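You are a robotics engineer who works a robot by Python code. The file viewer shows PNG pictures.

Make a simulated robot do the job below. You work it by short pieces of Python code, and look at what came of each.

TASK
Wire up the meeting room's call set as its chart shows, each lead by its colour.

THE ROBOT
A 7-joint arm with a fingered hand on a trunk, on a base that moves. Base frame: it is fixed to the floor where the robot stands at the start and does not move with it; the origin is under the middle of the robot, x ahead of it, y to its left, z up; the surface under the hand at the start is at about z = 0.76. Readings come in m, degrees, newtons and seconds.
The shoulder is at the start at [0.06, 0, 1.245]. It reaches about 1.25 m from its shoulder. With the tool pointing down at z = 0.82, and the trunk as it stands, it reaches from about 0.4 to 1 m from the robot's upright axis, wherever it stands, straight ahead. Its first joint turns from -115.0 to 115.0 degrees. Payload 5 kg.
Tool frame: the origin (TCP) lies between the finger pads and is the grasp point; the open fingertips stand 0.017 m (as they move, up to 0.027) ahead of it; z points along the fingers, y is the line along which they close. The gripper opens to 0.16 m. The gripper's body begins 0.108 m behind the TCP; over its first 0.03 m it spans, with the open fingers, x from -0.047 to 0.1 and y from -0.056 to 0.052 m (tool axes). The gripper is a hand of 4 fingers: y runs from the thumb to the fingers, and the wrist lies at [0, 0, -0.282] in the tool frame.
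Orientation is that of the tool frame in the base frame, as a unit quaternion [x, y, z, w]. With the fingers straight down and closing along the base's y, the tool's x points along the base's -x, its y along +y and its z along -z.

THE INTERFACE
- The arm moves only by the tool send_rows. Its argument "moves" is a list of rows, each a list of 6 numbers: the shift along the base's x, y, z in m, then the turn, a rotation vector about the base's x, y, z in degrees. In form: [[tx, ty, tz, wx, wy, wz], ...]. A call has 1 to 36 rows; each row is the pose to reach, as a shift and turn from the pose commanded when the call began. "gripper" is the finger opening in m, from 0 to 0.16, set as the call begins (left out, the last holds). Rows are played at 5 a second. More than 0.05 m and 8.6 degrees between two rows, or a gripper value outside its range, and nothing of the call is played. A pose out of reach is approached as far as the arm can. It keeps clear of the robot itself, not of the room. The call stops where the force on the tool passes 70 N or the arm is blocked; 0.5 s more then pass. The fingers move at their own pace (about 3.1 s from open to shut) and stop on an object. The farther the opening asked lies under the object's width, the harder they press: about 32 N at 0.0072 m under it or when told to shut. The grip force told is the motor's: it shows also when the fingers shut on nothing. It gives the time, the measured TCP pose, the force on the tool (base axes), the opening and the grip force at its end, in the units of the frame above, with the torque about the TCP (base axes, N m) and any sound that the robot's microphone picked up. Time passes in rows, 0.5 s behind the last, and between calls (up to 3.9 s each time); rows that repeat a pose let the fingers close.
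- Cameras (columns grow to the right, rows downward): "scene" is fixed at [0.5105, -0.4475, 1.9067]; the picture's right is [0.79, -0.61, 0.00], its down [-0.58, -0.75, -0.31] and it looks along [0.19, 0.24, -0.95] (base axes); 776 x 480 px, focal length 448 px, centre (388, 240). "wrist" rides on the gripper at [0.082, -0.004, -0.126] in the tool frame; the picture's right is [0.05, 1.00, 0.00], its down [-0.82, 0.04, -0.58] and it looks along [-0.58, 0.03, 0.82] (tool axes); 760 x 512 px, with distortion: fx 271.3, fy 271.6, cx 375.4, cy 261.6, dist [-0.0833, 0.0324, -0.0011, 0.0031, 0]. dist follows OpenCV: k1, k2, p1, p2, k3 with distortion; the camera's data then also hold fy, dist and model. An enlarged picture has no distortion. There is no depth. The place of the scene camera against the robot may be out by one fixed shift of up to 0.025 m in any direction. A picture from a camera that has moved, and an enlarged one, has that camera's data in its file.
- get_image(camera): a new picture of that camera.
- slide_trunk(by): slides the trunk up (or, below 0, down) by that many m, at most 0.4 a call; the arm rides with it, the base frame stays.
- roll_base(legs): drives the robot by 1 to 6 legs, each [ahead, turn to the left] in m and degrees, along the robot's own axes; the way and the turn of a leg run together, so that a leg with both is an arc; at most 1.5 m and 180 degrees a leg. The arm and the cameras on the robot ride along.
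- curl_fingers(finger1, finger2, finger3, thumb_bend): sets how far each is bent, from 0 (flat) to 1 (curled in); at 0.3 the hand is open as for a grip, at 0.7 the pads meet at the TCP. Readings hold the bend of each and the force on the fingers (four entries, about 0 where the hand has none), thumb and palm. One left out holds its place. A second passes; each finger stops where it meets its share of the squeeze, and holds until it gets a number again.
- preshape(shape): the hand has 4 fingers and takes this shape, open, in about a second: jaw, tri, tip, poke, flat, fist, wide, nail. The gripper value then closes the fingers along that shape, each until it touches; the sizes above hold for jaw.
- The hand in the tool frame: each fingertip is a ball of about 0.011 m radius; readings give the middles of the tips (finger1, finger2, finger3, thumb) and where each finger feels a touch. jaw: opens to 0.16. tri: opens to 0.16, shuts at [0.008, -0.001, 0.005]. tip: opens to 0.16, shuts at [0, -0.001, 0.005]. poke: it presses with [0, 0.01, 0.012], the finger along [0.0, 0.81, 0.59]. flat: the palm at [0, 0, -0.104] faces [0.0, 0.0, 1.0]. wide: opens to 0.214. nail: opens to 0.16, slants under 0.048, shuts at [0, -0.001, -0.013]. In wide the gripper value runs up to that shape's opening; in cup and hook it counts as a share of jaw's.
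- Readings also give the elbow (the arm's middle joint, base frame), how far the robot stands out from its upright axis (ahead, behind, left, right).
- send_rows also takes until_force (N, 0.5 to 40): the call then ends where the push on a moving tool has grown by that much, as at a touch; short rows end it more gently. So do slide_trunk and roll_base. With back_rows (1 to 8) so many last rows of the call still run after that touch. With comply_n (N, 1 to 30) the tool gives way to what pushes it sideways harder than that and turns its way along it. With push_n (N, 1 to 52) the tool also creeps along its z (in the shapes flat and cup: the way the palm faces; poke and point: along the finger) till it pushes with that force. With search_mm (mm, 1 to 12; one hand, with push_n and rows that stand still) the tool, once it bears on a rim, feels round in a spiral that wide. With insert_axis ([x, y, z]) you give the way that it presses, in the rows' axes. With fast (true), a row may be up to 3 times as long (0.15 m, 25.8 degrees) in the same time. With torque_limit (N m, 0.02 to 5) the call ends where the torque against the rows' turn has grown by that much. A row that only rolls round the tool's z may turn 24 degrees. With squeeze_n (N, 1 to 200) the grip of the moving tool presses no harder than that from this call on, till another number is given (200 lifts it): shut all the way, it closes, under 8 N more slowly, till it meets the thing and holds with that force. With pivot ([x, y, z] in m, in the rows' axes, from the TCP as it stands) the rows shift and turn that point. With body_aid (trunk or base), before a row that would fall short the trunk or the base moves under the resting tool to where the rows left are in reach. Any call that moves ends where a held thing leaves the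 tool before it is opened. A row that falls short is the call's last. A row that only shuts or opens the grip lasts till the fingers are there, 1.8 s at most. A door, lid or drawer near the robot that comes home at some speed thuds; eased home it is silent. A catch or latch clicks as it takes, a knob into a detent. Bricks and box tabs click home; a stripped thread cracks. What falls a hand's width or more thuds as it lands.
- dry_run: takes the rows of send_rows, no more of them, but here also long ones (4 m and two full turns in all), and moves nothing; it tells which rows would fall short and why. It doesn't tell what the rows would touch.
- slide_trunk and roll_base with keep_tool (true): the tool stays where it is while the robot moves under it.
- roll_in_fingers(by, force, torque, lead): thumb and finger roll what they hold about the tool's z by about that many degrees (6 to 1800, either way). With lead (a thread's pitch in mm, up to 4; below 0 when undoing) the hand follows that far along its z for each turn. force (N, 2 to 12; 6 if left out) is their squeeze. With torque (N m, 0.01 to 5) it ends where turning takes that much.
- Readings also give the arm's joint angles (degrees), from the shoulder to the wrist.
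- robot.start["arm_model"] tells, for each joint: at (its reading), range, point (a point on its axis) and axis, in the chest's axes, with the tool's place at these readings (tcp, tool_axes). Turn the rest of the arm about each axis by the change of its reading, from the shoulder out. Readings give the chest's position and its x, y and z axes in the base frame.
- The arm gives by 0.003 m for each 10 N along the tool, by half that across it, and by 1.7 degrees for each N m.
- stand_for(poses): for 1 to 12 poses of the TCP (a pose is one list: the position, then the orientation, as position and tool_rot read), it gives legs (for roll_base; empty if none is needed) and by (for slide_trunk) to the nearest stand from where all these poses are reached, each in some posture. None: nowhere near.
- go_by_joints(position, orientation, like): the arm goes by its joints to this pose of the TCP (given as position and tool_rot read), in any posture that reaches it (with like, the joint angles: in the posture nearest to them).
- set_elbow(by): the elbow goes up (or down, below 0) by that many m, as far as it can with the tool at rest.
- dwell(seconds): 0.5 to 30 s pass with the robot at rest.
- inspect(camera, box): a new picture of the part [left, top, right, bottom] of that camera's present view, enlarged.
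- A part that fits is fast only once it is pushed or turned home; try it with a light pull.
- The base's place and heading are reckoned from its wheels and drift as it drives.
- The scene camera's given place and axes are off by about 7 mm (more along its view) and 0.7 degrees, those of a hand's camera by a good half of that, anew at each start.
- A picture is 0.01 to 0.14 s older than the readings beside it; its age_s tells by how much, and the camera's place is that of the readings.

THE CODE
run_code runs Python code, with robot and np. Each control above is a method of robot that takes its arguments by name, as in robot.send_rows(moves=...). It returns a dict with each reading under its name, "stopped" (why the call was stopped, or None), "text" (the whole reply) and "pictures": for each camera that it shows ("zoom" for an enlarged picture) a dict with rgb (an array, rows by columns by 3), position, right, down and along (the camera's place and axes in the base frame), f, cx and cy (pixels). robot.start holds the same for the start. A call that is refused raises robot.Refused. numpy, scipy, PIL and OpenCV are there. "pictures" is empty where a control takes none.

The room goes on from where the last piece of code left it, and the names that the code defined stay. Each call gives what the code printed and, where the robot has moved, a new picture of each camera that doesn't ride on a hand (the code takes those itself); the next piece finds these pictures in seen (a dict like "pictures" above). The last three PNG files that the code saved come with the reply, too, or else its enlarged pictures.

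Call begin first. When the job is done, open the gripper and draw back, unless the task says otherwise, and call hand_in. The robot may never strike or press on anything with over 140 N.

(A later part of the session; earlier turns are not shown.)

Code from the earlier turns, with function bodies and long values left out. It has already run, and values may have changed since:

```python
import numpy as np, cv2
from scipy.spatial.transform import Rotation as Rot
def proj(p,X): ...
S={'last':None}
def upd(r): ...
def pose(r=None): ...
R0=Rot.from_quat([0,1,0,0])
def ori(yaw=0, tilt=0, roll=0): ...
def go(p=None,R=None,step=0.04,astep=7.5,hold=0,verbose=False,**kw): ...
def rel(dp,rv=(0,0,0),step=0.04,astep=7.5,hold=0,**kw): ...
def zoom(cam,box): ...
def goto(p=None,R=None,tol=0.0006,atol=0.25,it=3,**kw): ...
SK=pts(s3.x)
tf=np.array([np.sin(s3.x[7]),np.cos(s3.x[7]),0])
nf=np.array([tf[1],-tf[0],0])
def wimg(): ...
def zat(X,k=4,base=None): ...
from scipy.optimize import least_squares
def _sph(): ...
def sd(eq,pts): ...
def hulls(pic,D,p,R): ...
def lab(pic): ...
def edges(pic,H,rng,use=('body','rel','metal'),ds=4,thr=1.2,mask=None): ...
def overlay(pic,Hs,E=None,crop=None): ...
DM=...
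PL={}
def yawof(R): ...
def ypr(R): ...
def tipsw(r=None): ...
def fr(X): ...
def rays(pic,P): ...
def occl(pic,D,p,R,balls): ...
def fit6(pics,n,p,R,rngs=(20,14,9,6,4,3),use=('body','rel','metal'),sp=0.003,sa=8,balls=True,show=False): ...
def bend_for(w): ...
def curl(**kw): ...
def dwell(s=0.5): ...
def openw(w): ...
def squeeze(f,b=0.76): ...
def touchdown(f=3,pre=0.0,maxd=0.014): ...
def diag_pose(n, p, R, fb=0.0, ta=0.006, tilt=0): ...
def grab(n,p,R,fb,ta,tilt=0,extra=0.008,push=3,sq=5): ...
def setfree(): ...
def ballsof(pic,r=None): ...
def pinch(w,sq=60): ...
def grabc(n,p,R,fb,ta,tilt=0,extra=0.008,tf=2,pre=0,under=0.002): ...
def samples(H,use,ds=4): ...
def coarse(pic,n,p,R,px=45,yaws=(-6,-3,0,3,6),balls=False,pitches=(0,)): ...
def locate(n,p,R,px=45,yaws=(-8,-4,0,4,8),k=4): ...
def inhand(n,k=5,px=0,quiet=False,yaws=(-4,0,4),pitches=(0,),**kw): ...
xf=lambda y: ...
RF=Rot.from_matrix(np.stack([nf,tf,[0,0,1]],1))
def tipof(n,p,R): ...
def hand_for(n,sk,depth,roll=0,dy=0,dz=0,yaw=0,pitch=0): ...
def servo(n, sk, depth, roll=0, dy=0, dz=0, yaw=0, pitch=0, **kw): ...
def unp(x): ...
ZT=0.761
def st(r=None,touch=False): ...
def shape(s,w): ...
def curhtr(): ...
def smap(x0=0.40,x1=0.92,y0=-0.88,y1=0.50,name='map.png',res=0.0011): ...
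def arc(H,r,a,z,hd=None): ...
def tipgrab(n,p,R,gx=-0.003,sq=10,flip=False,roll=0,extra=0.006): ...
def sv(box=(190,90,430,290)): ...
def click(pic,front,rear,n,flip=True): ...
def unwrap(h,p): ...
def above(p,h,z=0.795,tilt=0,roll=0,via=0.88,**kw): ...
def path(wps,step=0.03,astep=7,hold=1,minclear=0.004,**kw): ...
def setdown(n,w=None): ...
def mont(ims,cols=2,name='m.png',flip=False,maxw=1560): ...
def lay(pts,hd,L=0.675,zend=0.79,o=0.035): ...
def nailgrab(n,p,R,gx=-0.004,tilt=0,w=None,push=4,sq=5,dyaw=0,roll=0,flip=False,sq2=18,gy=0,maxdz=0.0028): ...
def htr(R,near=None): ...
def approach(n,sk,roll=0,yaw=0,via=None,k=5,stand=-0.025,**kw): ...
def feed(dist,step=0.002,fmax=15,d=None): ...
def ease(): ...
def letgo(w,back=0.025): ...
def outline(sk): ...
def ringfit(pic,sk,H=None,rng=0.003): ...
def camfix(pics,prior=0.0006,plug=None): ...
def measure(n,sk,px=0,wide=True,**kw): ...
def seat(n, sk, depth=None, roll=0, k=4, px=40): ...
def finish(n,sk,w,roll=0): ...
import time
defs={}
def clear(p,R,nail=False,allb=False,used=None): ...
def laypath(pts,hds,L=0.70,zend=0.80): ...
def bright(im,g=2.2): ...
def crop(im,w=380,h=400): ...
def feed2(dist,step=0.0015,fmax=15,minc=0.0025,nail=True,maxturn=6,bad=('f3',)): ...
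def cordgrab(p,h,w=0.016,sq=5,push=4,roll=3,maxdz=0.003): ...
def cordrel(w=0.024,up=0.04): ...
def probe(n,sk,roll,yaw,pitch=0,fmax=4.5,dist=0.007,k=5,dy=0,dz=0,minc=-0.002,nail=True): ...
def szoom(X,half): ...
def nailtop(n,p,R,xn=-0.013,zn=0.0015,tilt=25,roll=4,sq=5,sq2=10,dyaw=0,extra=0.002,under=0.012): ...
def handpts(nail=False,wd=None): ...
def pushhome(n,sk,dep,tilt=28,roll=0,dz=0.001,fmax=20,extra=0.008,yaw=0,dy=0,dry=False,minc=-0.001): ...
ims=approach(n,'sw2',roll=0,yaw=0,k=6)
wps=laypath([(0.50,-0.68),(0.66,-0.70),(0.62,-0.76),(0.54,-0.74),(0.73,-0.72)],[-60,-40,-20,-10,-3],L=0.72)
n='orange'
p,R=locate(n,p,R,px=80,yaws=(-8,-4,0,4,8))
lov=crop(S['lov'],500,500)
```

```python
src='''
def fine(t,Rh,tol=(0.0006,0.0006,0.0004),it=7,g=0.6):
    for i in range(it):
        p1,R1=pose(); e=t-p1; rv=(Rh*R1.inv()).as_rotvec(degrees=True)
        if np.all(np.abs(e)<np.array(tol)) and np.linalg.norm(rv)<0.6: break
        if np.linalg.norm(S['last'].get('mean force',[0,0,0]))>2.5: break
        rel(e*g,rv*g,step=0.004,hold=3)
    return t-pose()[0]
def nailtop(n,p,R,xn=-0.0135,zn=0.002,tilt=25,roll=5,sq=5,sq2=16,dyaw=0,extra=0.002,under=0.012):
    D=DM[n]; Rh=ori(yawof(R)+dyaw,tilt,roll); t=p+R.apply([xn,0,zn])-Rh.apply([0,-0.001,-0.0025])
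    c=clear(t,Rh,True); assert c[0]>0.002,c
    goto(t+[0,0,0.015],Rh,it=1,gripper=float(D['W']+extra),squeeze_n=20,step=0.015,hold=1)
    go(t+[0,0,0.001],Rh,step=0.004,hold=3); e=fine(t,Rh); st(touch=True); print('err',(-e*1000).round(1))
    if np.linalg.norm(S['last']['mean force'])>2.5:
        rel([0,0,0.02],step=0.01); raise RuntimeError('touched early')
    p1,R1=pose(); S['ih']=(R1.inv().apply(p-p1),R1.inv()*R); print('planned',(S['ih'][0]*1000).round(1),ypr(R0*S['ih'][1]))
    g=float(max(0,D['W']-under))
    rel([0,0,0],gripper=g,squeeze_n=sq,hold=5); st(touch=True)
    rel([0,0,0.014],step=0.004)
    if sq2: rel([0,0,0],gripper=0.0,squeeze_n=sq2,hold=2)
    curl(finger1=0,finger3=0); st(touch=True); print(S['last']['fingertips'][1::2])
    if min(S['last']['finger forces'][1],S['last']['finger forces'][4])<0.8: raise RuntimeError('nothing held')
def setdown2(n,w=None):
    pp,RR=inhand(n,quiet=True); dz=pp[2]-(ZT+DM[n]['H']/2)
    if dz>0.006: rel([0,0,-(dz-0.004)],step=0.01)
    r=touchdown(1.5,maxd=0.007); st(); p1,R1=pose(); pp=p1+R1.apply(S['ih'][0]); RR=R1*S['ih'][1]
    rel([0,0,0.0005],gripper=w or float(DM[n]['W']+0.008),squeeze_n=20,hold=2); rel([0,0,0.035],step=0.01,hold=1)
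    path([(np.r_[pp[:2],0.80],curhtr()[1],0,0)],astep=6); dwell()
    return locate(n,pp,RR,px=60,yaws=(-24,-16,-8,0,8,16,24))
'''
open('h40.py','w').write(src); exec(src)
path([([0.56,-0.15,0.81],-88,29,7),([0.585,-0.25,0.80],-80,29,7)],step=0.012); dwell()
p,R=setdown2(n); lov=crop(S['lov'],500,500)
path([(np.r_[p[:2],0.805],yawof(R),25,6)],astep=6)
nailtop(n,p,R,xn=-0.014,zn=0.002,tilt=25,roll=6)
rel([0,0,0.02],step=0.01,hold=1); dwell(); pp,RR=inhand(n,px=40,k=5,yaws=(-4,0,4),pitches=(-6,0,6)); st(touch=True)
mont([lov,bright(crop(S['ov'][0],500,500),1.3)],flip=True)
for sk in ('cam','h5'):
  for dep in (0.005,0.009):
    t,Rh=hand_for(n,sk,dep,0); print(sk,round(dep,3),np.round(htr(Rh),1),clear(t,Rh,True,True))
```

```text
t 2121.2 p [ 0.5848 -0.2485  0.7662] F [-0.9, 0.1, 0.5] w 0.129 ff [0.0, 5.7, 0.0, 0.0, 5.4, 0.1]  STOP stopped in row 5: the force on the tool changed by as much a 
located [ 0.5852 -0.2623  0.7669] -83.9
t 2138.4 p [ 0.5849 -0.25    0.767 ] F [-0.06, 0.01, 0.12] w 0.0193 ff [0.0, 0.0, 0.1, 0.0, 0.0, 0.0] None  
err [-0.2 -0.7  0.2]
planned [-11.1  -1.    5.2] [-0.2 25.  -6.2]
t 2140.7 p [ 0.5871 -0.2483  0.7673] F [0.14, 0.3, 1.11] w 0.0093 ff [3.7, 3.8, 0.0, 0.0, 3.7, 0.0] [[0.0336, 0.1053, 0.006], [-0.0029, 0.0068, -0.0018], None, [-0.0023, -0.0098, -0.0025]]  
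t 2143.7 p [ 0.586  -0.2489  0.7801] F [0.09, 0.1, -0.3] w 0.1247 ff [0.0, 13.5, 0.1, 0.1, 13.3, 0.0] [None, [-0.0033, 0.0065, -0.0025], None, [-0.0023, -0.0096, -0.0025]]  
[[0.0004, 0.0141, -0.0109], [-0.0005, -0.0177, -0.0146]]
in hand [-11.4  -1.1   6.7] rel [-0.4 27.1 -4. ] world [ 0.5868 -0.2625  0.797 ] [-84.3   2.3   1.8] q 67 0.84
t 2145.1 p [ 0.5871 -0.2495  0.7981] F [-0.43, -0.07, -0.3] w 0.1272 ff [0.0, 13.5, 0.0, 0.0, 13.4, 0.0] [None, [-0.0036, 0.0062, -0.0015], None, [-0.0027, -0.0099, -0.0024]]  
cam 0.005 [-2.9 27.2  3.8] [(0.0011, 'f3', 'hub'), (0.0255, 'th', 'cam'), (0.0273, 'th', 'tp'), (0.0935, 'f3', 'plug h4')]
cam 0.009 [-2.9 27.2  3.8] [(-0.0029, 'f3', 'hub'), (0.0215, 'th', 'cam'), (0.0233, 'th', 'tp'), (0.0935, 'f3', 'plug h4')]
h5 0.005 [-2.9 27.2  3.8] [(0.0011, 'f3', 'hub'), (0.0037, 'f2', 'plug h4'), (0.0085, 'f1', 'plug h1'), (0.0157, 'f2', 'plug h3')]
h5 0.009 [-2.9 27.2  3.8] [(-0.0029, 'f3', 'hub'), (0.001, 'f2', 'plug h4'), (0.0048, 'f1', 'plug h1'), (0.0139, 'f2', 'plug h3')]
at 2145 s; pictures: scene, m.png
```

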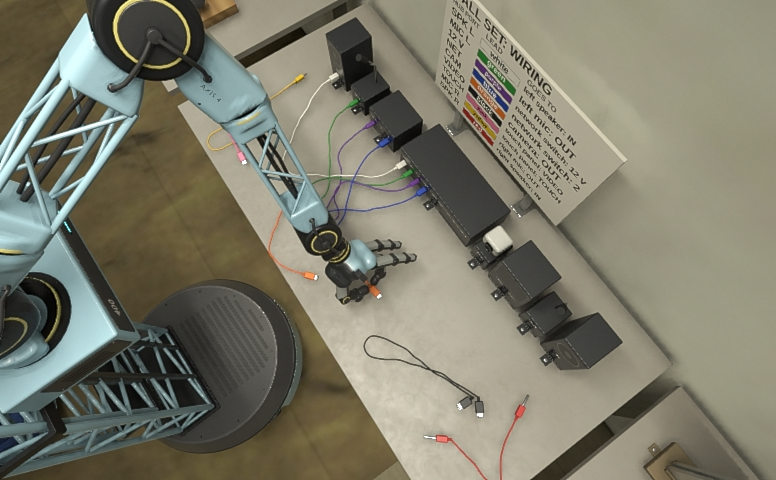

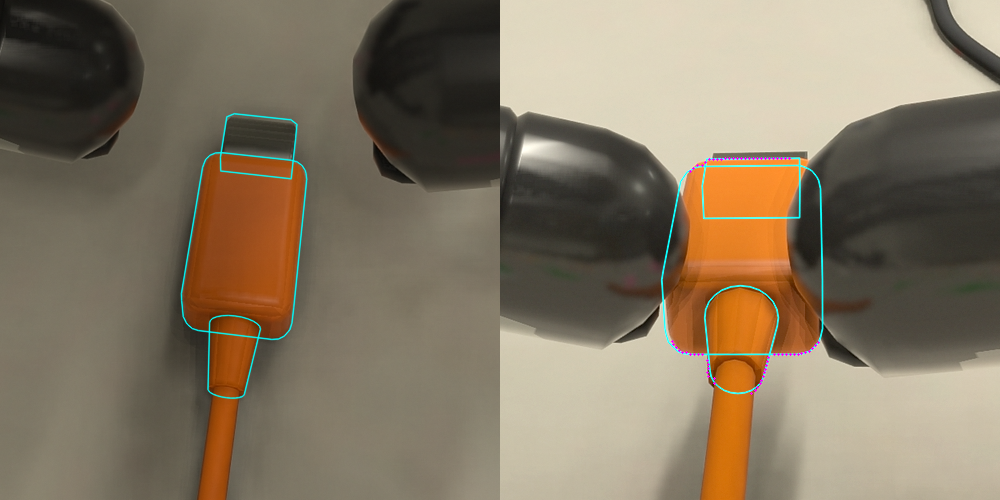

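```python
src='''
def edges2(pic,H,rng,mask,ds=3):
    out={}
    e=edges(pic,H,rng,('rel',),ds=ds,mask=mask); out['rel']=e['rel']
    out['body']=edges(pic,{'body':H['body'],'rel':H['rel']},rng,('body',),ds=ds,mask=mask)['body']
    L=lab(pic); V,eq=H['metal']
    e=edges(pic,{'metal':H['metal']},min(rng,4),('metal',),ds=2,mask=lambda P,k:mask(P,k)&(sd(H['body'][1],P)>1.5))['metal']
    out['metal']=e[sd(H['body'][1],e)>1.5] if len(e) else e
    return out
def fitnt(n,k=7,pitches=(-2,0,2),shifts=(0,),pts=None,keep=True,quiet=False,sray=0.0006,z=None,rngs=(7,5,4,3)):
    D=DM[n]; q0,Q0=S['ih']; ft=np.array(S['last']['fingertips']); ymid=(ft[1][1]-0.0066+ft[3][1]+0.0068)/2+S.get('ybias',0.0004)
    if z is None:
        w=wimg(); z=zat(w['tcp']+w['R'].apply(q0),k,w)
    cam=z['R'].inv().apply(z['position']-z['tcp']); qr=S.get('qray',q0); u=(qr-cam)/np.linalg.norm(qr-cam)
    def un(x): return q0+x[:3],Q0*Rot.from_rotvec(x[3:]/0.02)
    def wd(x): q,Q=un(x); return z['tcp']+z['R'].apply(q),z['R']*Q
    def pri(x):
        q,Q=un(x); ey=Q.apply([0,1,0]); nl=Q.inv().apply(np.array([-0.003,ymid,-0.0022])-q)
        return np.r_[ey[0]/0.003,nl[1]/0.0004,(q-qr)@u/sray*2,x[3:]/0.02/0.12]
    tipc=np.array([[D['L']/2+D['ml'],s*D['mw']/2,D.get('mh',0)/2] for s in (1,-1)])
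    best=None
    for pi in pitches:
      for sh in shifts:
        x=np.zeros(6); x[4]=np.radians(pi)*0.02; x[:3]=Q0.apply([0,0,sh])
        x=least_squares(lambda x_:np.r_[pri(x_),(x_-x)/0.002],x,x_scale=0.001).x
        m=occl(z,D,*wd(x),[(c,r-0.0012) for c,r in ballsof(z)])
        for rng in rngs:
            E=edges2(z,hulls(z,D,*wd(x)),rng,m)
            def f(x):
                pp,RR=wd(x); H=hulls(z,D,pp,RR); o=[sd(H[kk][1],E[kk]) for kk in E]
                return np.concatenate(o+[pri(x)])
            s=least_squares(f,x,loss='cauchy',f_scale=max(0.9,rng/4),x_scale=0.001,max_nfev=10); x=s.x
        sc=np.sum(np.abs(s.fun[:-6])<1.2)-0.5*np.sum(np.abs(s.fun[:-6])>2)-np.sum(np.minimum(s.fun[-6:]**2,10))
        if best is None or sc>best[0]: best=(sc,x,E,s.fun)
    sc,x,E,fun=best; pp,RR=wd(x); S['z']=z; S['ov']=[overlay(z,[hulls(z,D,pp,RR)],[E])]; S['fitq']=(len(fun)-6,float(np.mean(np.abs(fun[:-6])<1.2)))
    if keep: S['ih']=un(x)
    if not quiet: print('nt',(un(x)[0]*1000).round(1),'rel',ypr(R0*un(x)[1]),'n',{kk:len(v) for kk,v in E.items()},'q',round(S['fitq'][1],2),'pri',fun[-6:-3].round(1))
    return pp,RR
'''
open('h41.py','w').write(src); exec(src)
S['ih']=(np.array([-0.0111,-0.0012,0.0060]),R0.inv()*Rot.from_euler('ZYX',[-2,25,-4.5],degrees=True)); S['qray']=S['ih'][0]
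t0=time.time(); pp,RR=fitnt(n,shifts=(-0.0007,0,0.0007)); print(time.time()-t0)
mont([bright(crop(S['ov'][0],500,500),1.2),bright(crop(S['z']['rgb'],500,500),1.2)],flip=True)
```

```text
nt [-8.3 -2.   1.3] rel [-2.8 27.2 -6.5] n {'rel': 35, 'body': 108, 'metal': 65} q 0.89 pri [  1.    0.9 -18. ]
5.71736216545105
at 2145 s; pictures: m.png
```

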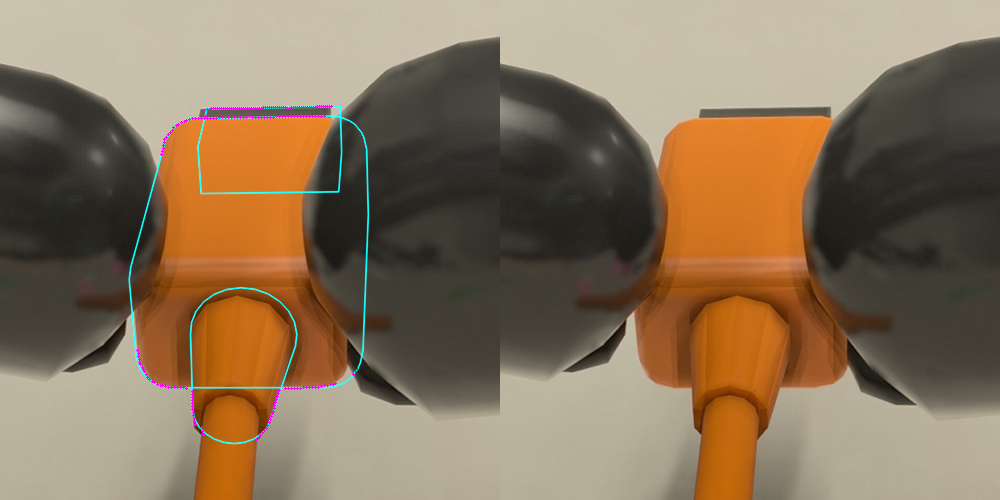

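```python
src=defs['parts'][1].replace("m=np.r_[Q+[x1,0,0],Q+[x1+D['ml']-c,0,0],Q-np.sign(Q)*0.0011+[x1+D['ml'],0,0]]","m=np.r_[Q+[x1,0,0],Q+[x1+D['ml'],0,0]]")+'\n'
s2=open('h41.py').read().replace("return np.concatenate(o+[pri(x)])","o=np.concatenate(o); c=max(0.9,rng/4); return np.r_[np.sign(o)*c*np.sqrt(np.log1p((o/c)**2))*0.5,pri(x)]").replace("s=least_squares(f,x,loss='cauchy',f_scale=max(0.9,rng/4),x_scale=0.001,max_nfev=10); x=s.x","s=least_squares(f,x,x_scale=0.001,max_nfev=10); x=s.x")
s2=s2.replace("sc=np.sum(np.abs(s.fun[:-6])<1.2)-0.5*np.sum(np.abs(s.fun[:-6])>2)","sc=np.sum(np.abs(s.fun[:-6])<0.45)-0.5*np.sum(np.abs(s.fun[:-6])>0.6)").replace("np.abs(fun[:-6])<1.2","np.abs(fun[:-6])<0.45")
src+=s2; open('h42.py','w').write(src); exec(src)
S['ih']=(np.array([-0.0111,-0.0012,0.0060]),R0.inv()*Rot.from_euler('ZYX',[-2,25,-4.5],degrees=True)); S['qray']=S['ih'][0]
pp,RR=fitnt(n,shifts=(-0.0007,0,0.0007)); a=S['ov'][0]
pp,RR=fitnt(n,pitches=(0,),keep=False,sray=0.003)
mont([bright(crop(a,500,500),1.2),bright(crop(S['ov'][0],500,500),1.2)],flip=True)
```

```text
nt [-11.4  -1.7   5.9] rel [-2.5 24.3 -6.2] n {'rel': 39, 'body': 115, 'metal': 3} q 0.91 pri [ 0.5 -0.9  0.2]
nt [-12.1  -1.7   6.8] rel [-2.3 23.8 -6.1] n {'rel': 40, 'body': 120, 'metal': 4} q 0.93 pri [ 0.7 -1.2  0.8]
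at 2145 s; pictures: m.png
```

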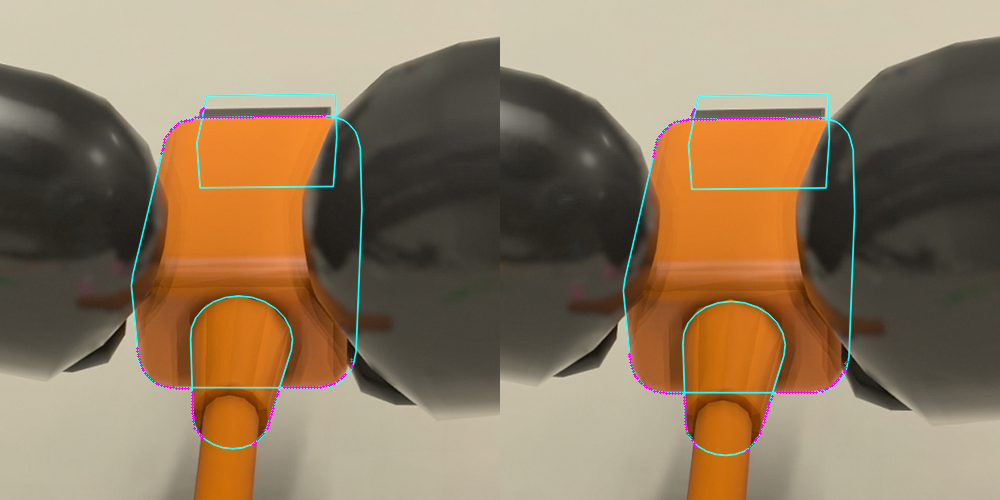

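```python
for c in ('orange','pink'): DM[c]['ml']=0.0086; DM[c]['mh']=0.0032
pp,RR=fitnt(n,pitches=(0,)); a=S['ov'][0]; S['qray']=S['ih'][0].copy()
src='''
def measure2(n,sk,k=7,**kw):
    pp,RR=fitnt(n,k=k,quiet=True,**kw); z=S['z']; w=wimg()
    pics=[z]+[zat(SK[sk]+tf*s,3.5,w) for s in (-0.05,0.0,0.05)]
    d,ms=camfix(pics,plug=(DM[n],pp,RR)); pp=pp+d; S['cd']=d; S['ptrue']=z['tcp']+d; S['ms']=ms
    for q in proj(z,outline(sk)-d): cv2.circle(S['ov'][0],(int(round(q[0])),int(round(q[1]))),1,(255,255,0),-1)
    e=RF.inv().apply(tipof(n,pp,RR)-SK[sk]); a=ypr(RF.inv()*RR)
    print('tip',(e*1000).round(1),'ypr',a,'ih',(S['ih'][0]*1000).round(1),ypr(R0*S['ih'][1]),'cam',(d*1000).round(1),ms,'q',S['fitq'][0],round(S['fitq'][1],2))
    S['e']=e; return e,pp,RR
def approach2(n,sk,yaw=0,roll=0,stand=-0.028):
    t,Rh=hand_for(n,sk,stand,roll,yaw=yaw); h,ti,ro=htr(Rh)
    path([(t+[0,0,0.03]-nf*0.02,h,ti,ro),(t,h,ti,ro)],step=0.015,astep=5); dwell(); st()
    measure2(n,sk,shifts=(-0.0007,0,0.0007)); ims=[crop(S['ov'][0],380,500)]
    servo(n,sk,-0.014,roll,yaw=yaw); dwell(); measure2(n,sk,pitches=(0,)); ims.append(crop(S['ov'][0],380,500))
    servo(n,sk,-0.004,roll,yaw=yaw); dwell(); measure2(n,sk,pitches=(0,)); st(); ims.append(crop(S['ov'][0],380,500))
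    return [bright(i,1.5) for i in ims]
'''
open('h43.py','w').write(src); exec(src)
path([([0.56,-0.22,0.95],-80,25,4),([0.54,-0.15,1.2],-60,25,4),([0.54,-0.15,1.48],-40,25,4)],step=0.022,astep=6); dwell(2); st(touch=True)
path([([0.54,-0.12,1.45],-40,25,4),([0.55,-0.22,1.30],-30,25,4),([0.60,-0.36,1.08],-15,25,4),([0.70,-0.36,0.90],-1,24,5)],step=0.018,astep=5); dwell(); st(touch=True)
ims=approach2(n,'cam'); mont([bright(crop(a,380,500),1.2)]+ims,flip=True); print(clear(*pose(),True,True))
```

```text
nt [-11.3  -1.7   5.7] rel [-2.4 24.8 -6.1] n {'rel': 37, 'body': 118, 'metal': 66} q 0.94 pri [ 0.8 -0.8 -0.6]
t 2157.8 p [ 0.5381 -0.1499  1.4817] F [-0.12, 0.06, -0.29] w 0.1272 ff [0.1, 13.5, 0.0, 0.0, 13.3, 0.0] [None, [-0.0024, 0.007, -0.0019], None, [-0.0027, -0.0094, -0.0023]]  
Traceback (most recent call last):
  File "code184", line 22, in <module>
    path([([0.54,-0.12,1.45],-40,25,4),([0.55,-0.22,1.30],-30,25,4),([0.60,-0.36,1.08],-15,25,4),([0.70,-0.36,0.90],-1,24,5)],step=0.018,astep=5); dwell(); st(touch=True)
    ~~~~^^^^^^^^^^^^^^^^^^^^^^^^^^^^^^^^^^^^^^^^^^^^^^^^^^^^^^^^^^^^^^^^^^^^^^^^^^^^^^^^^^^^^^^^^^^^^^^^^^^^^^^^^^^^^^^^^^^^^^^^^^^^^^^^^^^^^^^^^
RuntimeError: dry run: would fall short: row 7, 8, 9, 10, 11, 12, 13, 14, 15, 16, 17, 18 (row 7: joint 1, 2 at its end (1 is at the shoulder); short by 0.02 m and 1.0 degrees; another posture of the arm reaches the last pose; with body_aid the robot looks for a place from which the rows are in reach)
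fingertips at the last pose, as now bent (base frame): [[0.641, -0.237, 0.983], [0.656, -0.347, 0.986], [0.695, -0.244, 1
at 2163 s; pictures: scene, 2855_zoom.png
```

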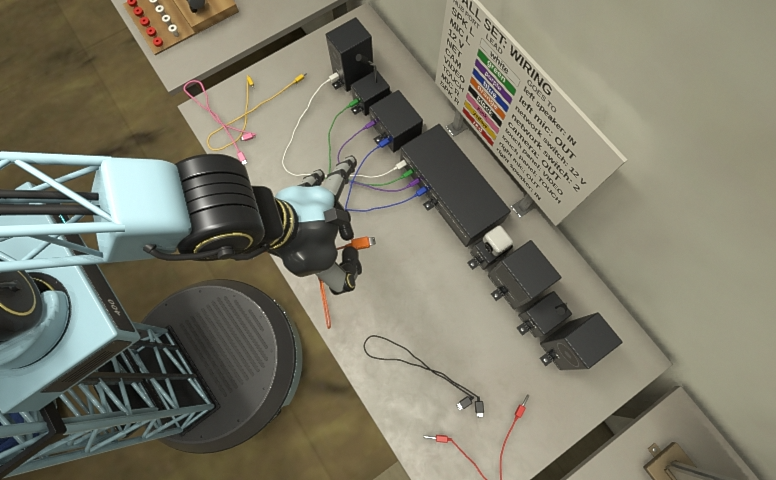

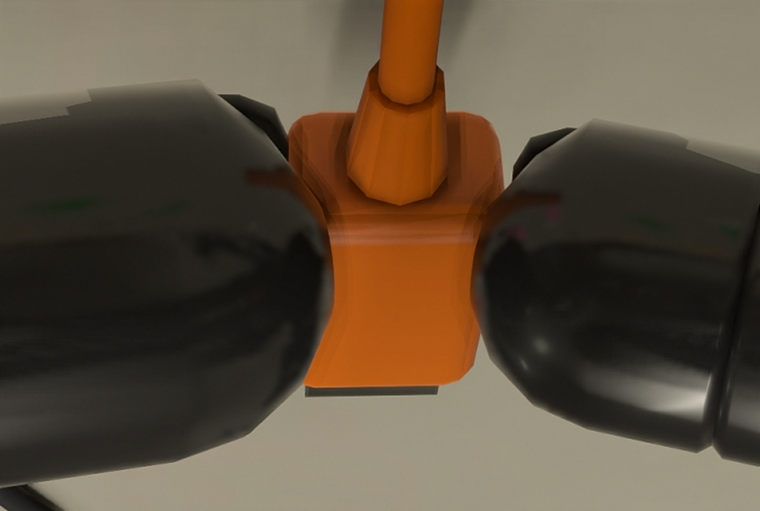

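```python
print(curhtr()); print(S['last']['joint angles'],S['last']['elbow'],S['last']['trunk travel left (down, up)'])
for j in robot.start['arm_model'].get('joints',[]): print(j)
print({k:v for k,v in robot.start['arm_model'].items() if k!='joints'})
```

```text
(array([ 0.5652, -0.2578,  1.2427]), np.float64(-26.089269660734807), np.float64(24.904290607823675), np.float64(3.6914517395130835))
[-81.3, -9.0, -106.0, 126.9, -11.3, 26.1, -80.9] [0.0879, -0.0946, 1.7547] [-0.618, 0.372]
{'at': [34.51, 30.93, 22.61, 112.54, -17.86, 39.9, -90.96], 'range': [[-112.0, 112.0], [-18.0, 155.0], [-147.0, 147.0], [2.0, 147.0], [-164.0, 164.0], [-115.0, 115.0], [-172.0, 172.0]], 'point': [[0.0599, 0.0, -0.0999], [0.0599, 0.0, 0.0001], [0.1233, -0.0436, 0.1285], [0.3089, -0.151, 0.4078], [0.4348, -0.1663, 0.3211], [0.6359, -0.1694, 0.0808], [0.6359, -0.1694, 0.0108]], 'axis': [[0.0001, 0.0, -1.0], [0.5665, 0.8241, 0.0], [0.4235, -0.2911, 0.8578], [0.2511, 0.9476, 0.1976], [0.6416, -0.0101, -0.7669], [0.0167, 0.9999, 0.0009], [0.0003, 0.0009, -1.0]], 'slides': [False, False, False, False, False, False, False], 'tcp': [0.636, -0.1692, -0.2009], 'tool_axes': [[-1.0, -0.0001, -0.0003], [-0.0001, 1.0, 0.0009], [0.0003, 0.0009, -1.0]]}
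at 2163 s; pictures: none, as the robot has not moved
```

```python
src='''
def repost(like=None,p=None,R=None):
    p0,R0_=pose(); p=p0 if p is None else np.array(p,float); R=R0_ if R is None else R
    j=list(S['last']['joint angles']); az=-np.degrees(np.arctan2(p[1],p[0]-0.06))
    like=like or [az,25,0,j[3],0,j[5],float(np.clip(j[4]+j[6],-165,165))]
    r=upd(robot.go_by_joints(position=list(map(float,p)),orientation=list(map(float,R.as_quat())),like=list(map(float,like)))); print(r['joint angles'],r['stopped']); return r
'''
open('h44.py','w').write(src); exec(src)
repost(p=[0.58,-0.28,1.22]); st(touch=True)
path([([0.60,-0.36,1.08],-15,25,4),([0.70,-0.36,0.90],-1,24,5)],step=0.018,astep=5); dwell(); st(touch=True); print(S['last']['joint angles'])
ims=approach2(n,'cam'); mont([bright(crop(a,380,500),1.2)]+ims,flip=True); print(clear(*pose(),True,True))
```

```text
Traceback (most recent call last):
  File "code186", line 9, in <module>
    repost(p=[0.58,-0.28,1.22]); st(touch=True)
    ~~~~~~^^^^^^^^^^^^^^^^^^^^^
Refused: it found no way there; nothing moved
at 2164 s; pictures: scene
```

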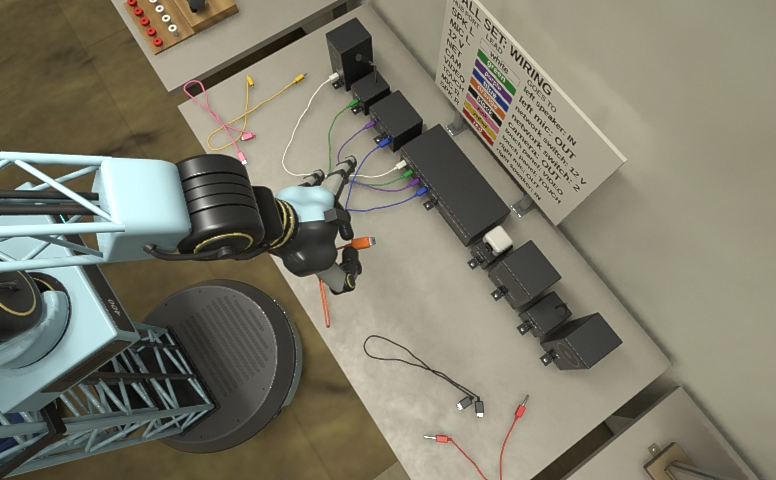

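```python
done=False
for pp_,R_,lk in [([0.565,-0.258,1.243],None,[27,0,0,127,-11,26,-81]),([0.62,-0.30,1.25],ori(-26,15,3),[28,12,0,120,0,40,-90]),([0.60,-0.28,1.30],ori(-26,5,0),[28,15,0,105,0,55,-90]),([0.62,-0.30,1.25],ori(-26,15,3),[0,15,-30,115,10,40,-90]),([0.62,-0.30,1.25],ori(-26,15,3),[60,15,35,115,-10,40,-90])]:
    try:
        repost(like=lk,p=pp_,R=R_); done=True; break
    except robot.Refused as e: print('refused',pp_,lk,e)
st(touch=True); print(curhtr())
```

```text
[44.3, 2.9, 15.3, 127.0, 9.0, 25.9, -99.6] None
t 2173.8 p [ 0.5647 -0.2567  1.2421] F [0.2, 0.3, -1.0] w 0.1272 ff [0.0, 13.4, 0.0, 0.0, 13.4, 0.1] [None, [-0.0029, 0.0072, -0.0019], None, [-0.0028, -0.0102, -0.0018]]  
(array([ 0.5647, -0.2567,  1.2421]), np.float64(-26.112590025639893), np.float64(24.92883503751093), np.float64(3.582302278630291))
at 2174 s; pictures: scene
```

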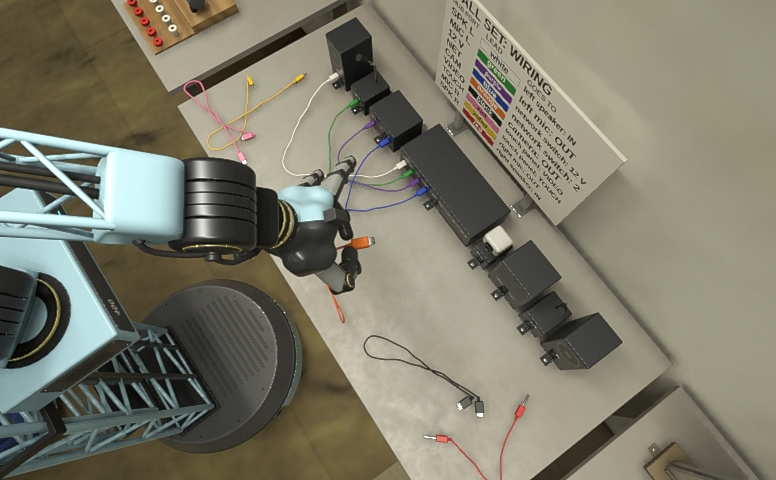

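```python
path([([0.64,-0.34,1.10],-15,25,4),([0.72,-0.36,0.90],-1,24,5)],step=0.018,astep=5); dwell(); st(touch=True); print(S['last']['joint angles'])
ims=approach2(n,'cam'); mont([bright(crop(a,380,500),1.2)]+ims,flip=True); print(clear(*pose(),True,True))
```

```text
t 2180.3 p [ 0.7216 -0.3618  0.8999] F [0.18, -0.34, 0.21] w 0.1272 ff [0.1, 13.4, 0.1, 0.0, 13.5, 0.0] [None, [-0.0033, 0.0076, -0.0022], None, [-0.003, -0.0101, -0.0016]]  
[52.4, 53.7, 23.4, 101.7, 0.7, 10.8, -129.2]
t 2183.1 p [ 0.7833 -0.3515  0.8024] F [-0.25, -0.36, -0.22] w 0.1272 ff [0.0, 13.4, 0.0, 0.0, 13.3, 0.0]   
tip [-27.7   1.3   3.1] ypr [ 0.6 -3.8  1.8] ih [-11.8  -1.6   5. ] [-1.4 21.  -3.9] cam [-0.1  0.4 -0.1] ['cam'] q 225 0.86
tip [-15.5  -0.6   0.3] ypr [ 0.5 -0.2  0.6] ih [-11.8  -1.5   5.1] [-1.1 20.9 -3.2] cam [0.  0.2 0. ] ['cam'] q 242 0.91
tip [-3.5  0.3  0.2] ypr [0.2 0.4 0.3] ih [-11.8  -1.4   5.1] [-0.9 21.  -2.8] cam [ 0.1 -0.5  0.2] ['cam'] q 249 0.87
t 2185.9 p [ 0.8071 -0.3519  0.802 ] F [-0.06, -0.02, 0.23] w 0.1272 ff [0.0, 13.5, 0.0, 0.0, 13.4, 0.0]   
[(0.0075, 'f3', 'hub'), (0.0315, 'th', 'cam'), (0.0328, 'th', 'tp'), (0.09, 'f3', 'plug h4')]
at 2186 s; pictures: scene, m.png
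```

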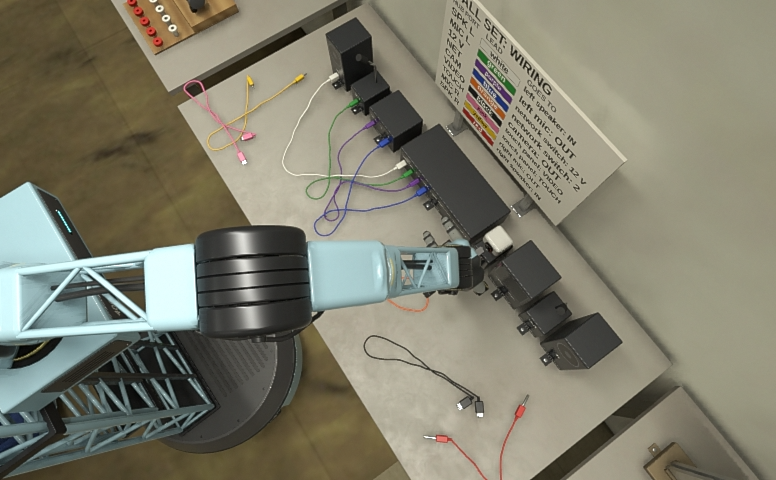

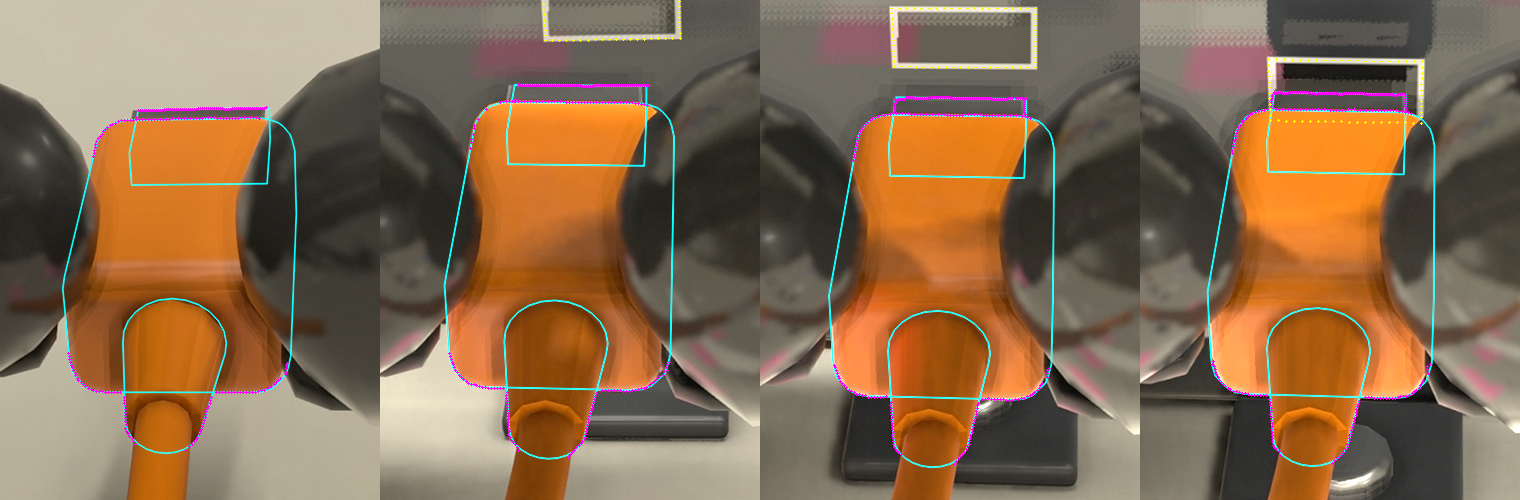

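```python
servo(n,'cam',-0.002,0,yaw=1.2,dy=-0.0002); dwell(); e,_,_=measure2(n,'cam',pitches=(0,)); im=bright(crop(S['ov'][0],380,500),1.5)
rel(RF.apply([0,-0.0002-e[1],-e[2]]),hold=3); p0=pose()[0]
ok=feed2(0.009,step=0.001,fmax=7.5,minc=0.001,maxturn=1.0); print('went',(pose()[0]-p0)@nf,'from',e[0])
z=zat(SK['cam']-nf*0.008,7); mont([im,bright(crop(z['rgb'],500,500),1.5)],flip=True)
```

```text
tip [-1.8 -0.1  0.4] ypr [ 0.7 -0.1 -0. ] ih [-11.8  -1.4   5.1] [-0.9 20.9 -2.9] cam [-0.3  0.1 -0.6] ['cam'] q 251 0.85
1.0/0.0:-0.1(-0.0,-0.0) | 2.0/0.0:0.0(0.2,0.3) | 3.0/0.0:1.0(0.4,-0.1) | 4.0/0.0:2.3(0.3,0.3) | 5.0/0.0:3.4(0.0,0.6) | 6.0/0.0:4.1(0.4,0.4) | 7.0/0.0:6.6(0.3,0.8) | 8.0/0.0:6.7(-0.0,0.8) | 9.0/0.0:7.8(0.2,0.9)
t 2197.8 p [ 0.8149 -0.3539  0.8008] F [-7.81, 0.7, 0.85] w 0.1272 ff [0.1, 14.6, 0.0, 0.1, 14.1, 0.0] [None, [-0.0024, 0.0073, -0.0028], None, [-0.0025, -0.0098, -0.0015]]  
[(0.0019, 'f3', 'hub'), (0.0234, 'th', 'cam'), (0.0244, 'th', 'tp'), (0.0906, 'f3', 'plug h4')]
went 0.007164982776093782 from -0.0018191052600362403
at 2198 s; pictures: scene, m.png
```

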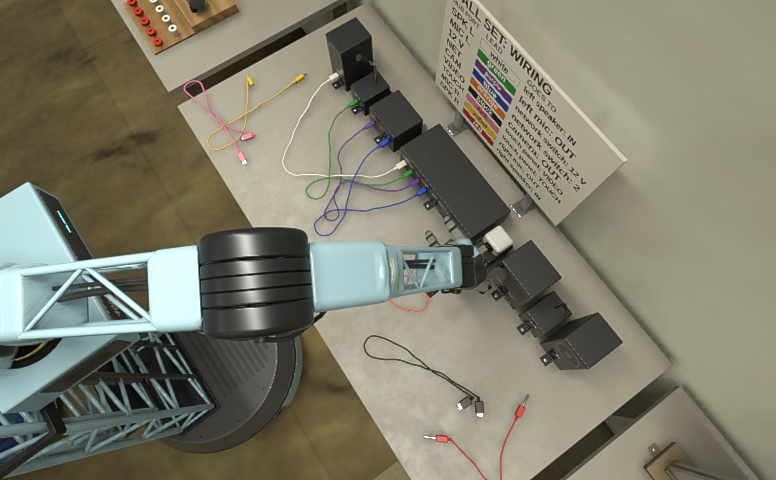

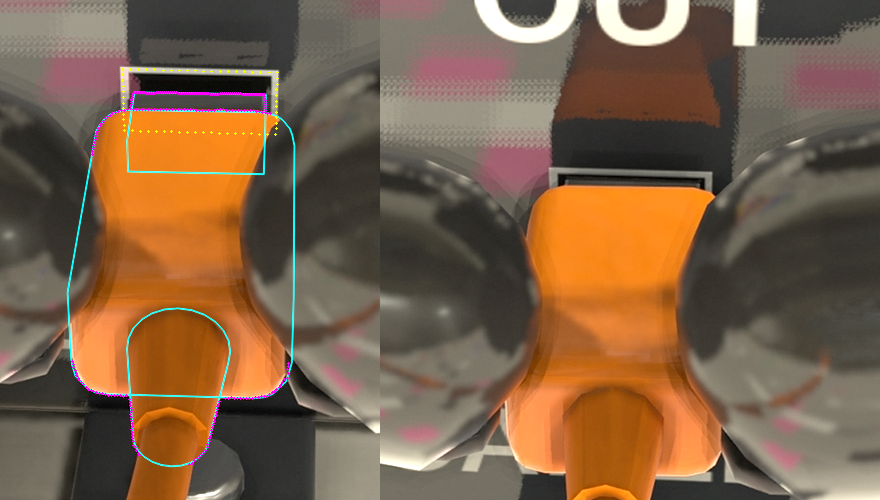

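```python
ok=feed2(0.005,step=0.001,fmax=13,minc=0.001,maxturn=1.75); print(ok)
z=zat(SK['cam']-nf*0.008,7); mont([bright(crop(z['rgb'],500,500),1.5)],flip=True)
```

```text
1.0/0.2:7.8(0.6,0.8) | 2.0/0.8:8.4(-0.4,1.4) | 3.0/1.2:4.4(-1.0,0.5) | 4.0/1.8:3.7(-0.6,0.7) | 5.0/1.8:7.2(-0.3,1.1)
t 2203.5 p [ 0.8185 -0.3563  0.8018] F [-7.16, 0.11, 1.07] w 0.127 ff [0.0, 14.4, 0.1, 0.1, 14.7, 0.0] [None, [0.0, 0.0071, -0.0017], None, [-0.0011, -0.0105, -0.0023]]  
[(0.0012, 'f3', 'hub'), (0.0193, 'th', 'cam'), (0.0198, 'th', 'tp'), (0.0907, 'th', 'micR')]
False
at 2204 s; pictures: scene, m.png
```

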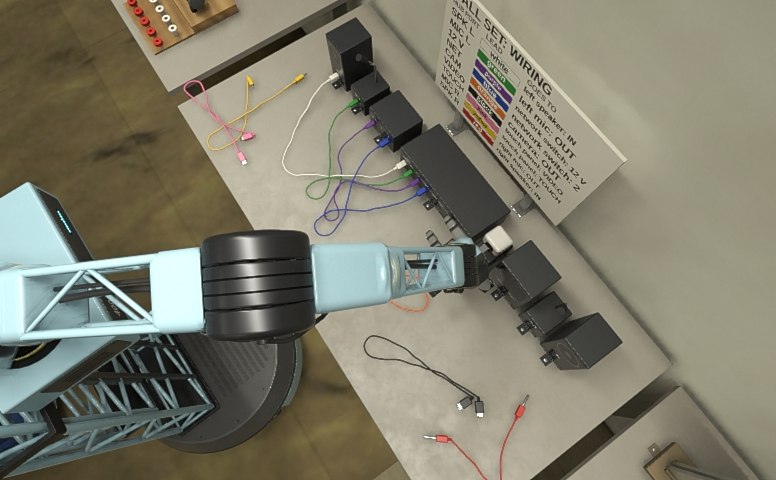

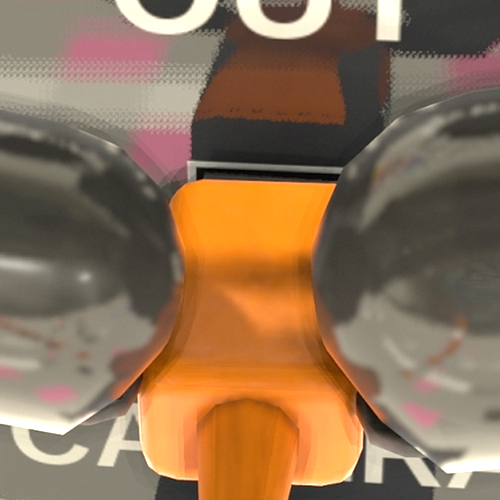

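```python
z=zat(SK['cam'],16); s=zoom('scene',[455,245,515,290])
mont([bright(z['rgb'],2.5)[::-1,::-1],s['rgb']],flip=False); print(S['last']['moment'])
```

```text
[0.02, -0.03, -0.03]
at 2204 s; pictures: m.png
```

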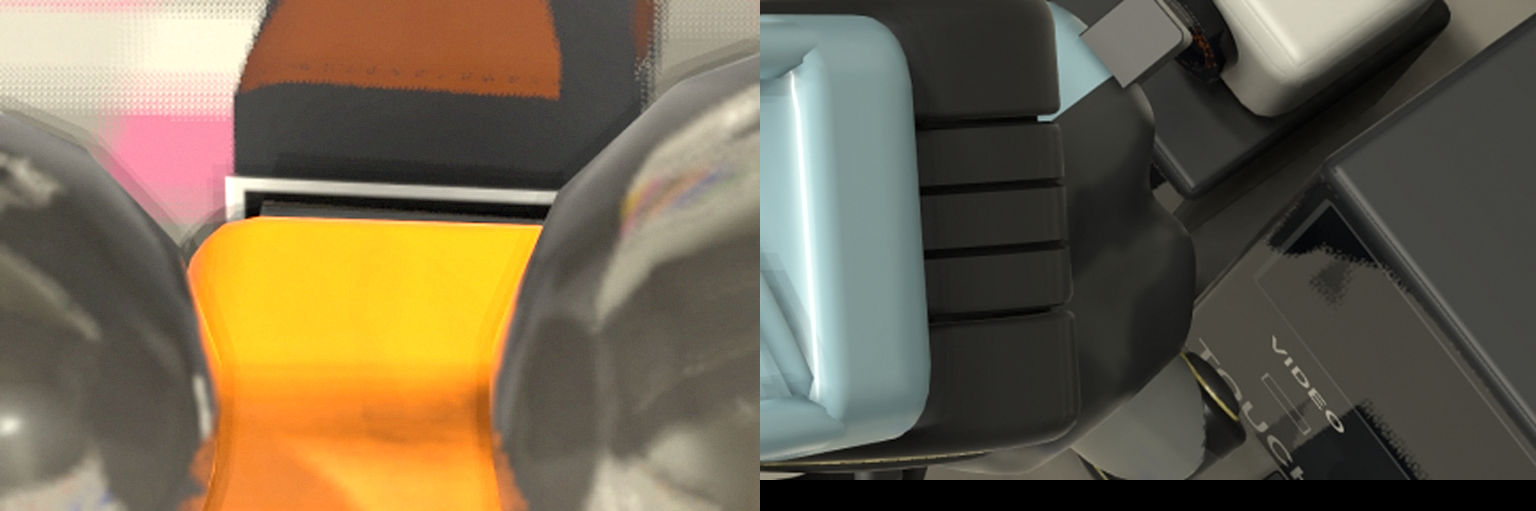

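```python
ease(); rel([0,0,0],gripper=0.020,hold=3); st(touch=True)
z=zat(SK['cam']-nf*0.015,5); im=bright(crop(z['rgb'],500,500),1.5)
Rh=pose()[1]; rel(Rh.apply([0.003,0,-0.02]),step=0.006); rel(-nf*0.025+[0,0,0.02],step=0.012,hold=1); dwell()
z=zat(SK['cam']-nf*0.015,4); mont([im,bright(crop(z['rgb'],500,500),1.5)],flip=True)
```

```text
t 2206.4 p [ 0.8184 -0.3563  0.8018] F [-0.41, 0.26, 0.61] w 0.127 ff [0.0, 13.9, 0.0, 0.1, 13.6, 0.0]   
t 2208.2 p [ 0.8194 -0.3538  0.8006] F [-0.04, 0.0, 0.05] w 0.0196 ff [0.0, 0.0, 0.1, 0.0, 0.0, 0.0] None
at 2211 s; pictures: scene, m.png
```

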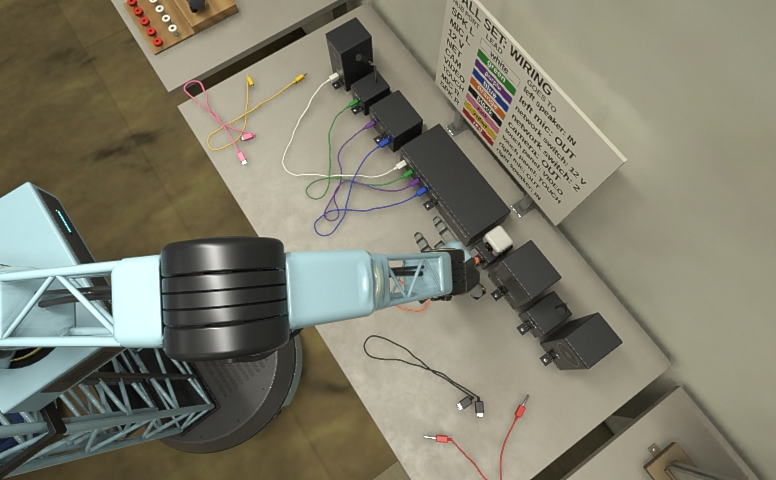

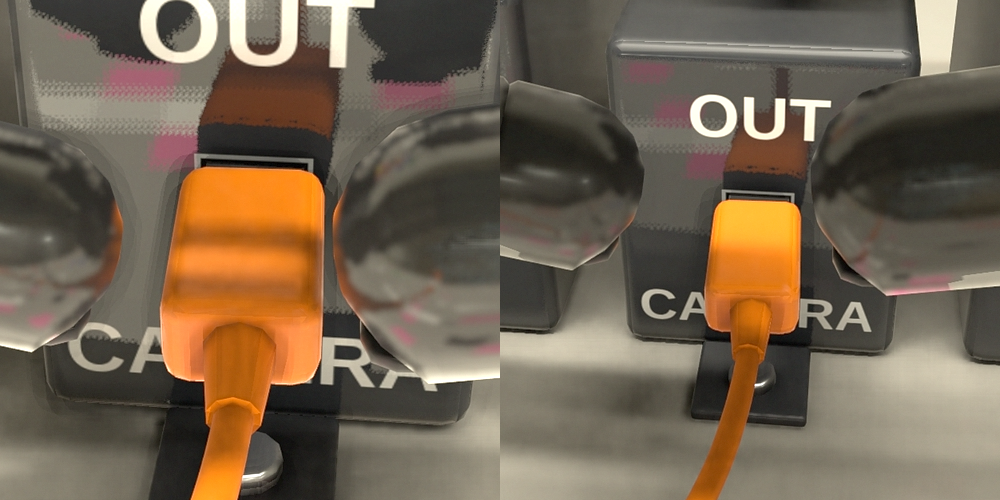

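```python
dep,_=seat(n,'cam',0.003,0)
path([([0.755,-0.352,0.87],-3.3,25,0)],step=0.015); shape('tip',0.012)
ok=pushhome(n,'cam',0.002,roll=3,fmax=18,dz=0.0003); print(ok); mont([bright(i,1.5) for i in S['pims']],flip=True)
```

```text
cam depth 4.6 of 8.6 ypr [ 2.2 -2.6  0.4] off [-0.1 -0.3] q 94 ['h6', 'h7', 'tpT']
tilt 28 roll 3 clear at home [(0.0076, 'f3', 'hub'), (0.0244, 'th', 'cam')] at start (0.0192, 'f3', 'hub')
t 2220.6 p [ 0.7952 -0.3516  0.8062] F [-0.44, -0.34, 0.22] w 0.0114 ff [0.0, 0.0, 0.0, 0.0, 0.0, 0.0] None  
t 2223.1 p [ 0.7952 -0.3517  0.8062] F [0.09, 0.0, -0.02] w 0.1309 ff [0.1, 0.1, 0.0, 0.0, 0.1, 0.0] None  
2.0:-0.1(0.2,0.1) | 4.0:0.1(0.2,0.2) | 6.0:0.3(0.2,0.2) | 8.0:3.1(-0.4,0.0) | 10.0:7.0(-0.9,0.4) | 12.0:9.9(-0.5,0.2) | 14.0:8.9(1.8,0.2) | 16.0:11.5(3.2,0.1) | 18.0:12.4(3.1,1.0) | 20.0:15.6(3.6,0.5) | 22.0:8.4(2.0,0.7)
t 2235.5 p [ 0.8175 -0.3531  0.8064] F [-8.25, 2.48, 0.69] w 0.1327 ff [0.0, 2.9, 0.1, 0.0, 2.8, 0.0]   
False
at 2235 s; pictures: scene, m.png
```

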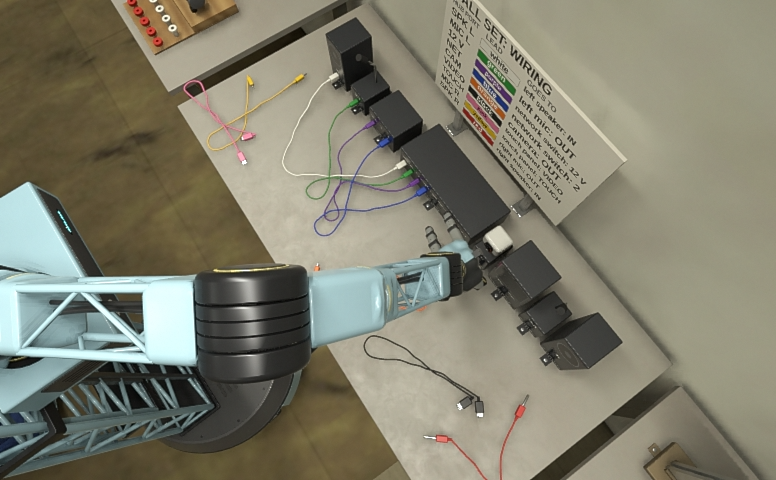

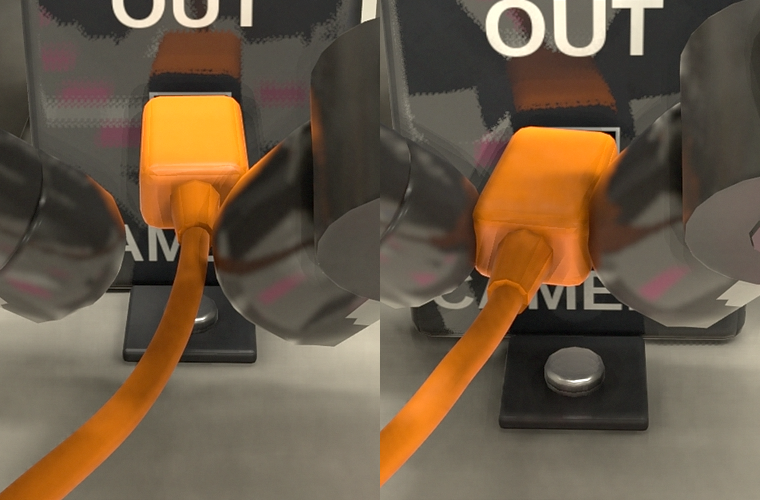

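```python
rel(-nf*0.002,hold=3); st(touch=True)
for i in range(4):
    rel(-tf*0.002-nf*0.0002,hold=3); st(touch=True)
    if abs(S['last']['mean force'][1])>4: break
z=zat(SK['cam']-nf*0.015,5); mont([bright(crop(z['rgb'],600,500),1.5)],flip=True); print(S['last']['fingertips'])
```

```text
t 2236.3 p [ 0.8171 -0.3524  0.8064] F [2.4, -0.5, 0.21] w 0.1327 ff [0.0, 2.8, 0.1, 0.0, 2.4, 0.1] [None, [0.001, 0.011, 0.0075], None, [-0.0011, -0.0059, 0.0064]]  
t 2237.2 p [ 0.8157 -0.355   0.8059] F [1.46, 0.41, 0.05] w 0.1327 ff [0.0, 2.9, 0.0, 0.0, 2.1, 0.1] [None, [0.0009, 0.0112, 0.0073], None, [-0.0008, -0.0062, 0.0061]]  
t 2238.1 p [ 0.8149 -0.3567  0.8057] F [1.81, 0.41, 0.68] w 0.1327 ff [0.0, 2.7, 0.1, 0.1, 2.1, 0.0] [None, [0.0001, 0.0107, 0.008], None, [-0.0005, -0.0055, 0.0056]]  
t 2239.0 p [ 0.8157 -0.3581  0.8054] F [0.79, 1.47, 0.44] w 0.1327 ff [0.0, 3.3, 0.0, 0.0, 1.7, 0.0] [None, [0.0002, 0.0109, 0.0077], None, [0.0004, -0.0062, 0.0059]]  
t 2239.9 p [ 0.8146 -0.3595  0.8059] F [0.07, 2.01, -0.04] w 0.1326 ff [0.0, 2.8, 0.1, 0.1, 1.0, 0.1] [None, [-0.0019, 0.0124, 0.0086], None, [0.0013, -0.0052, 0.005]]  
[[0.0306, 0.126, -0.0165], [0.0005, 0.0202, 0.0096], [-0.0302, 0.1256, -0.017], [-0.0002, -0.0166, 0.0044]]
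at 2240 s; pictures: scene, m.png
```

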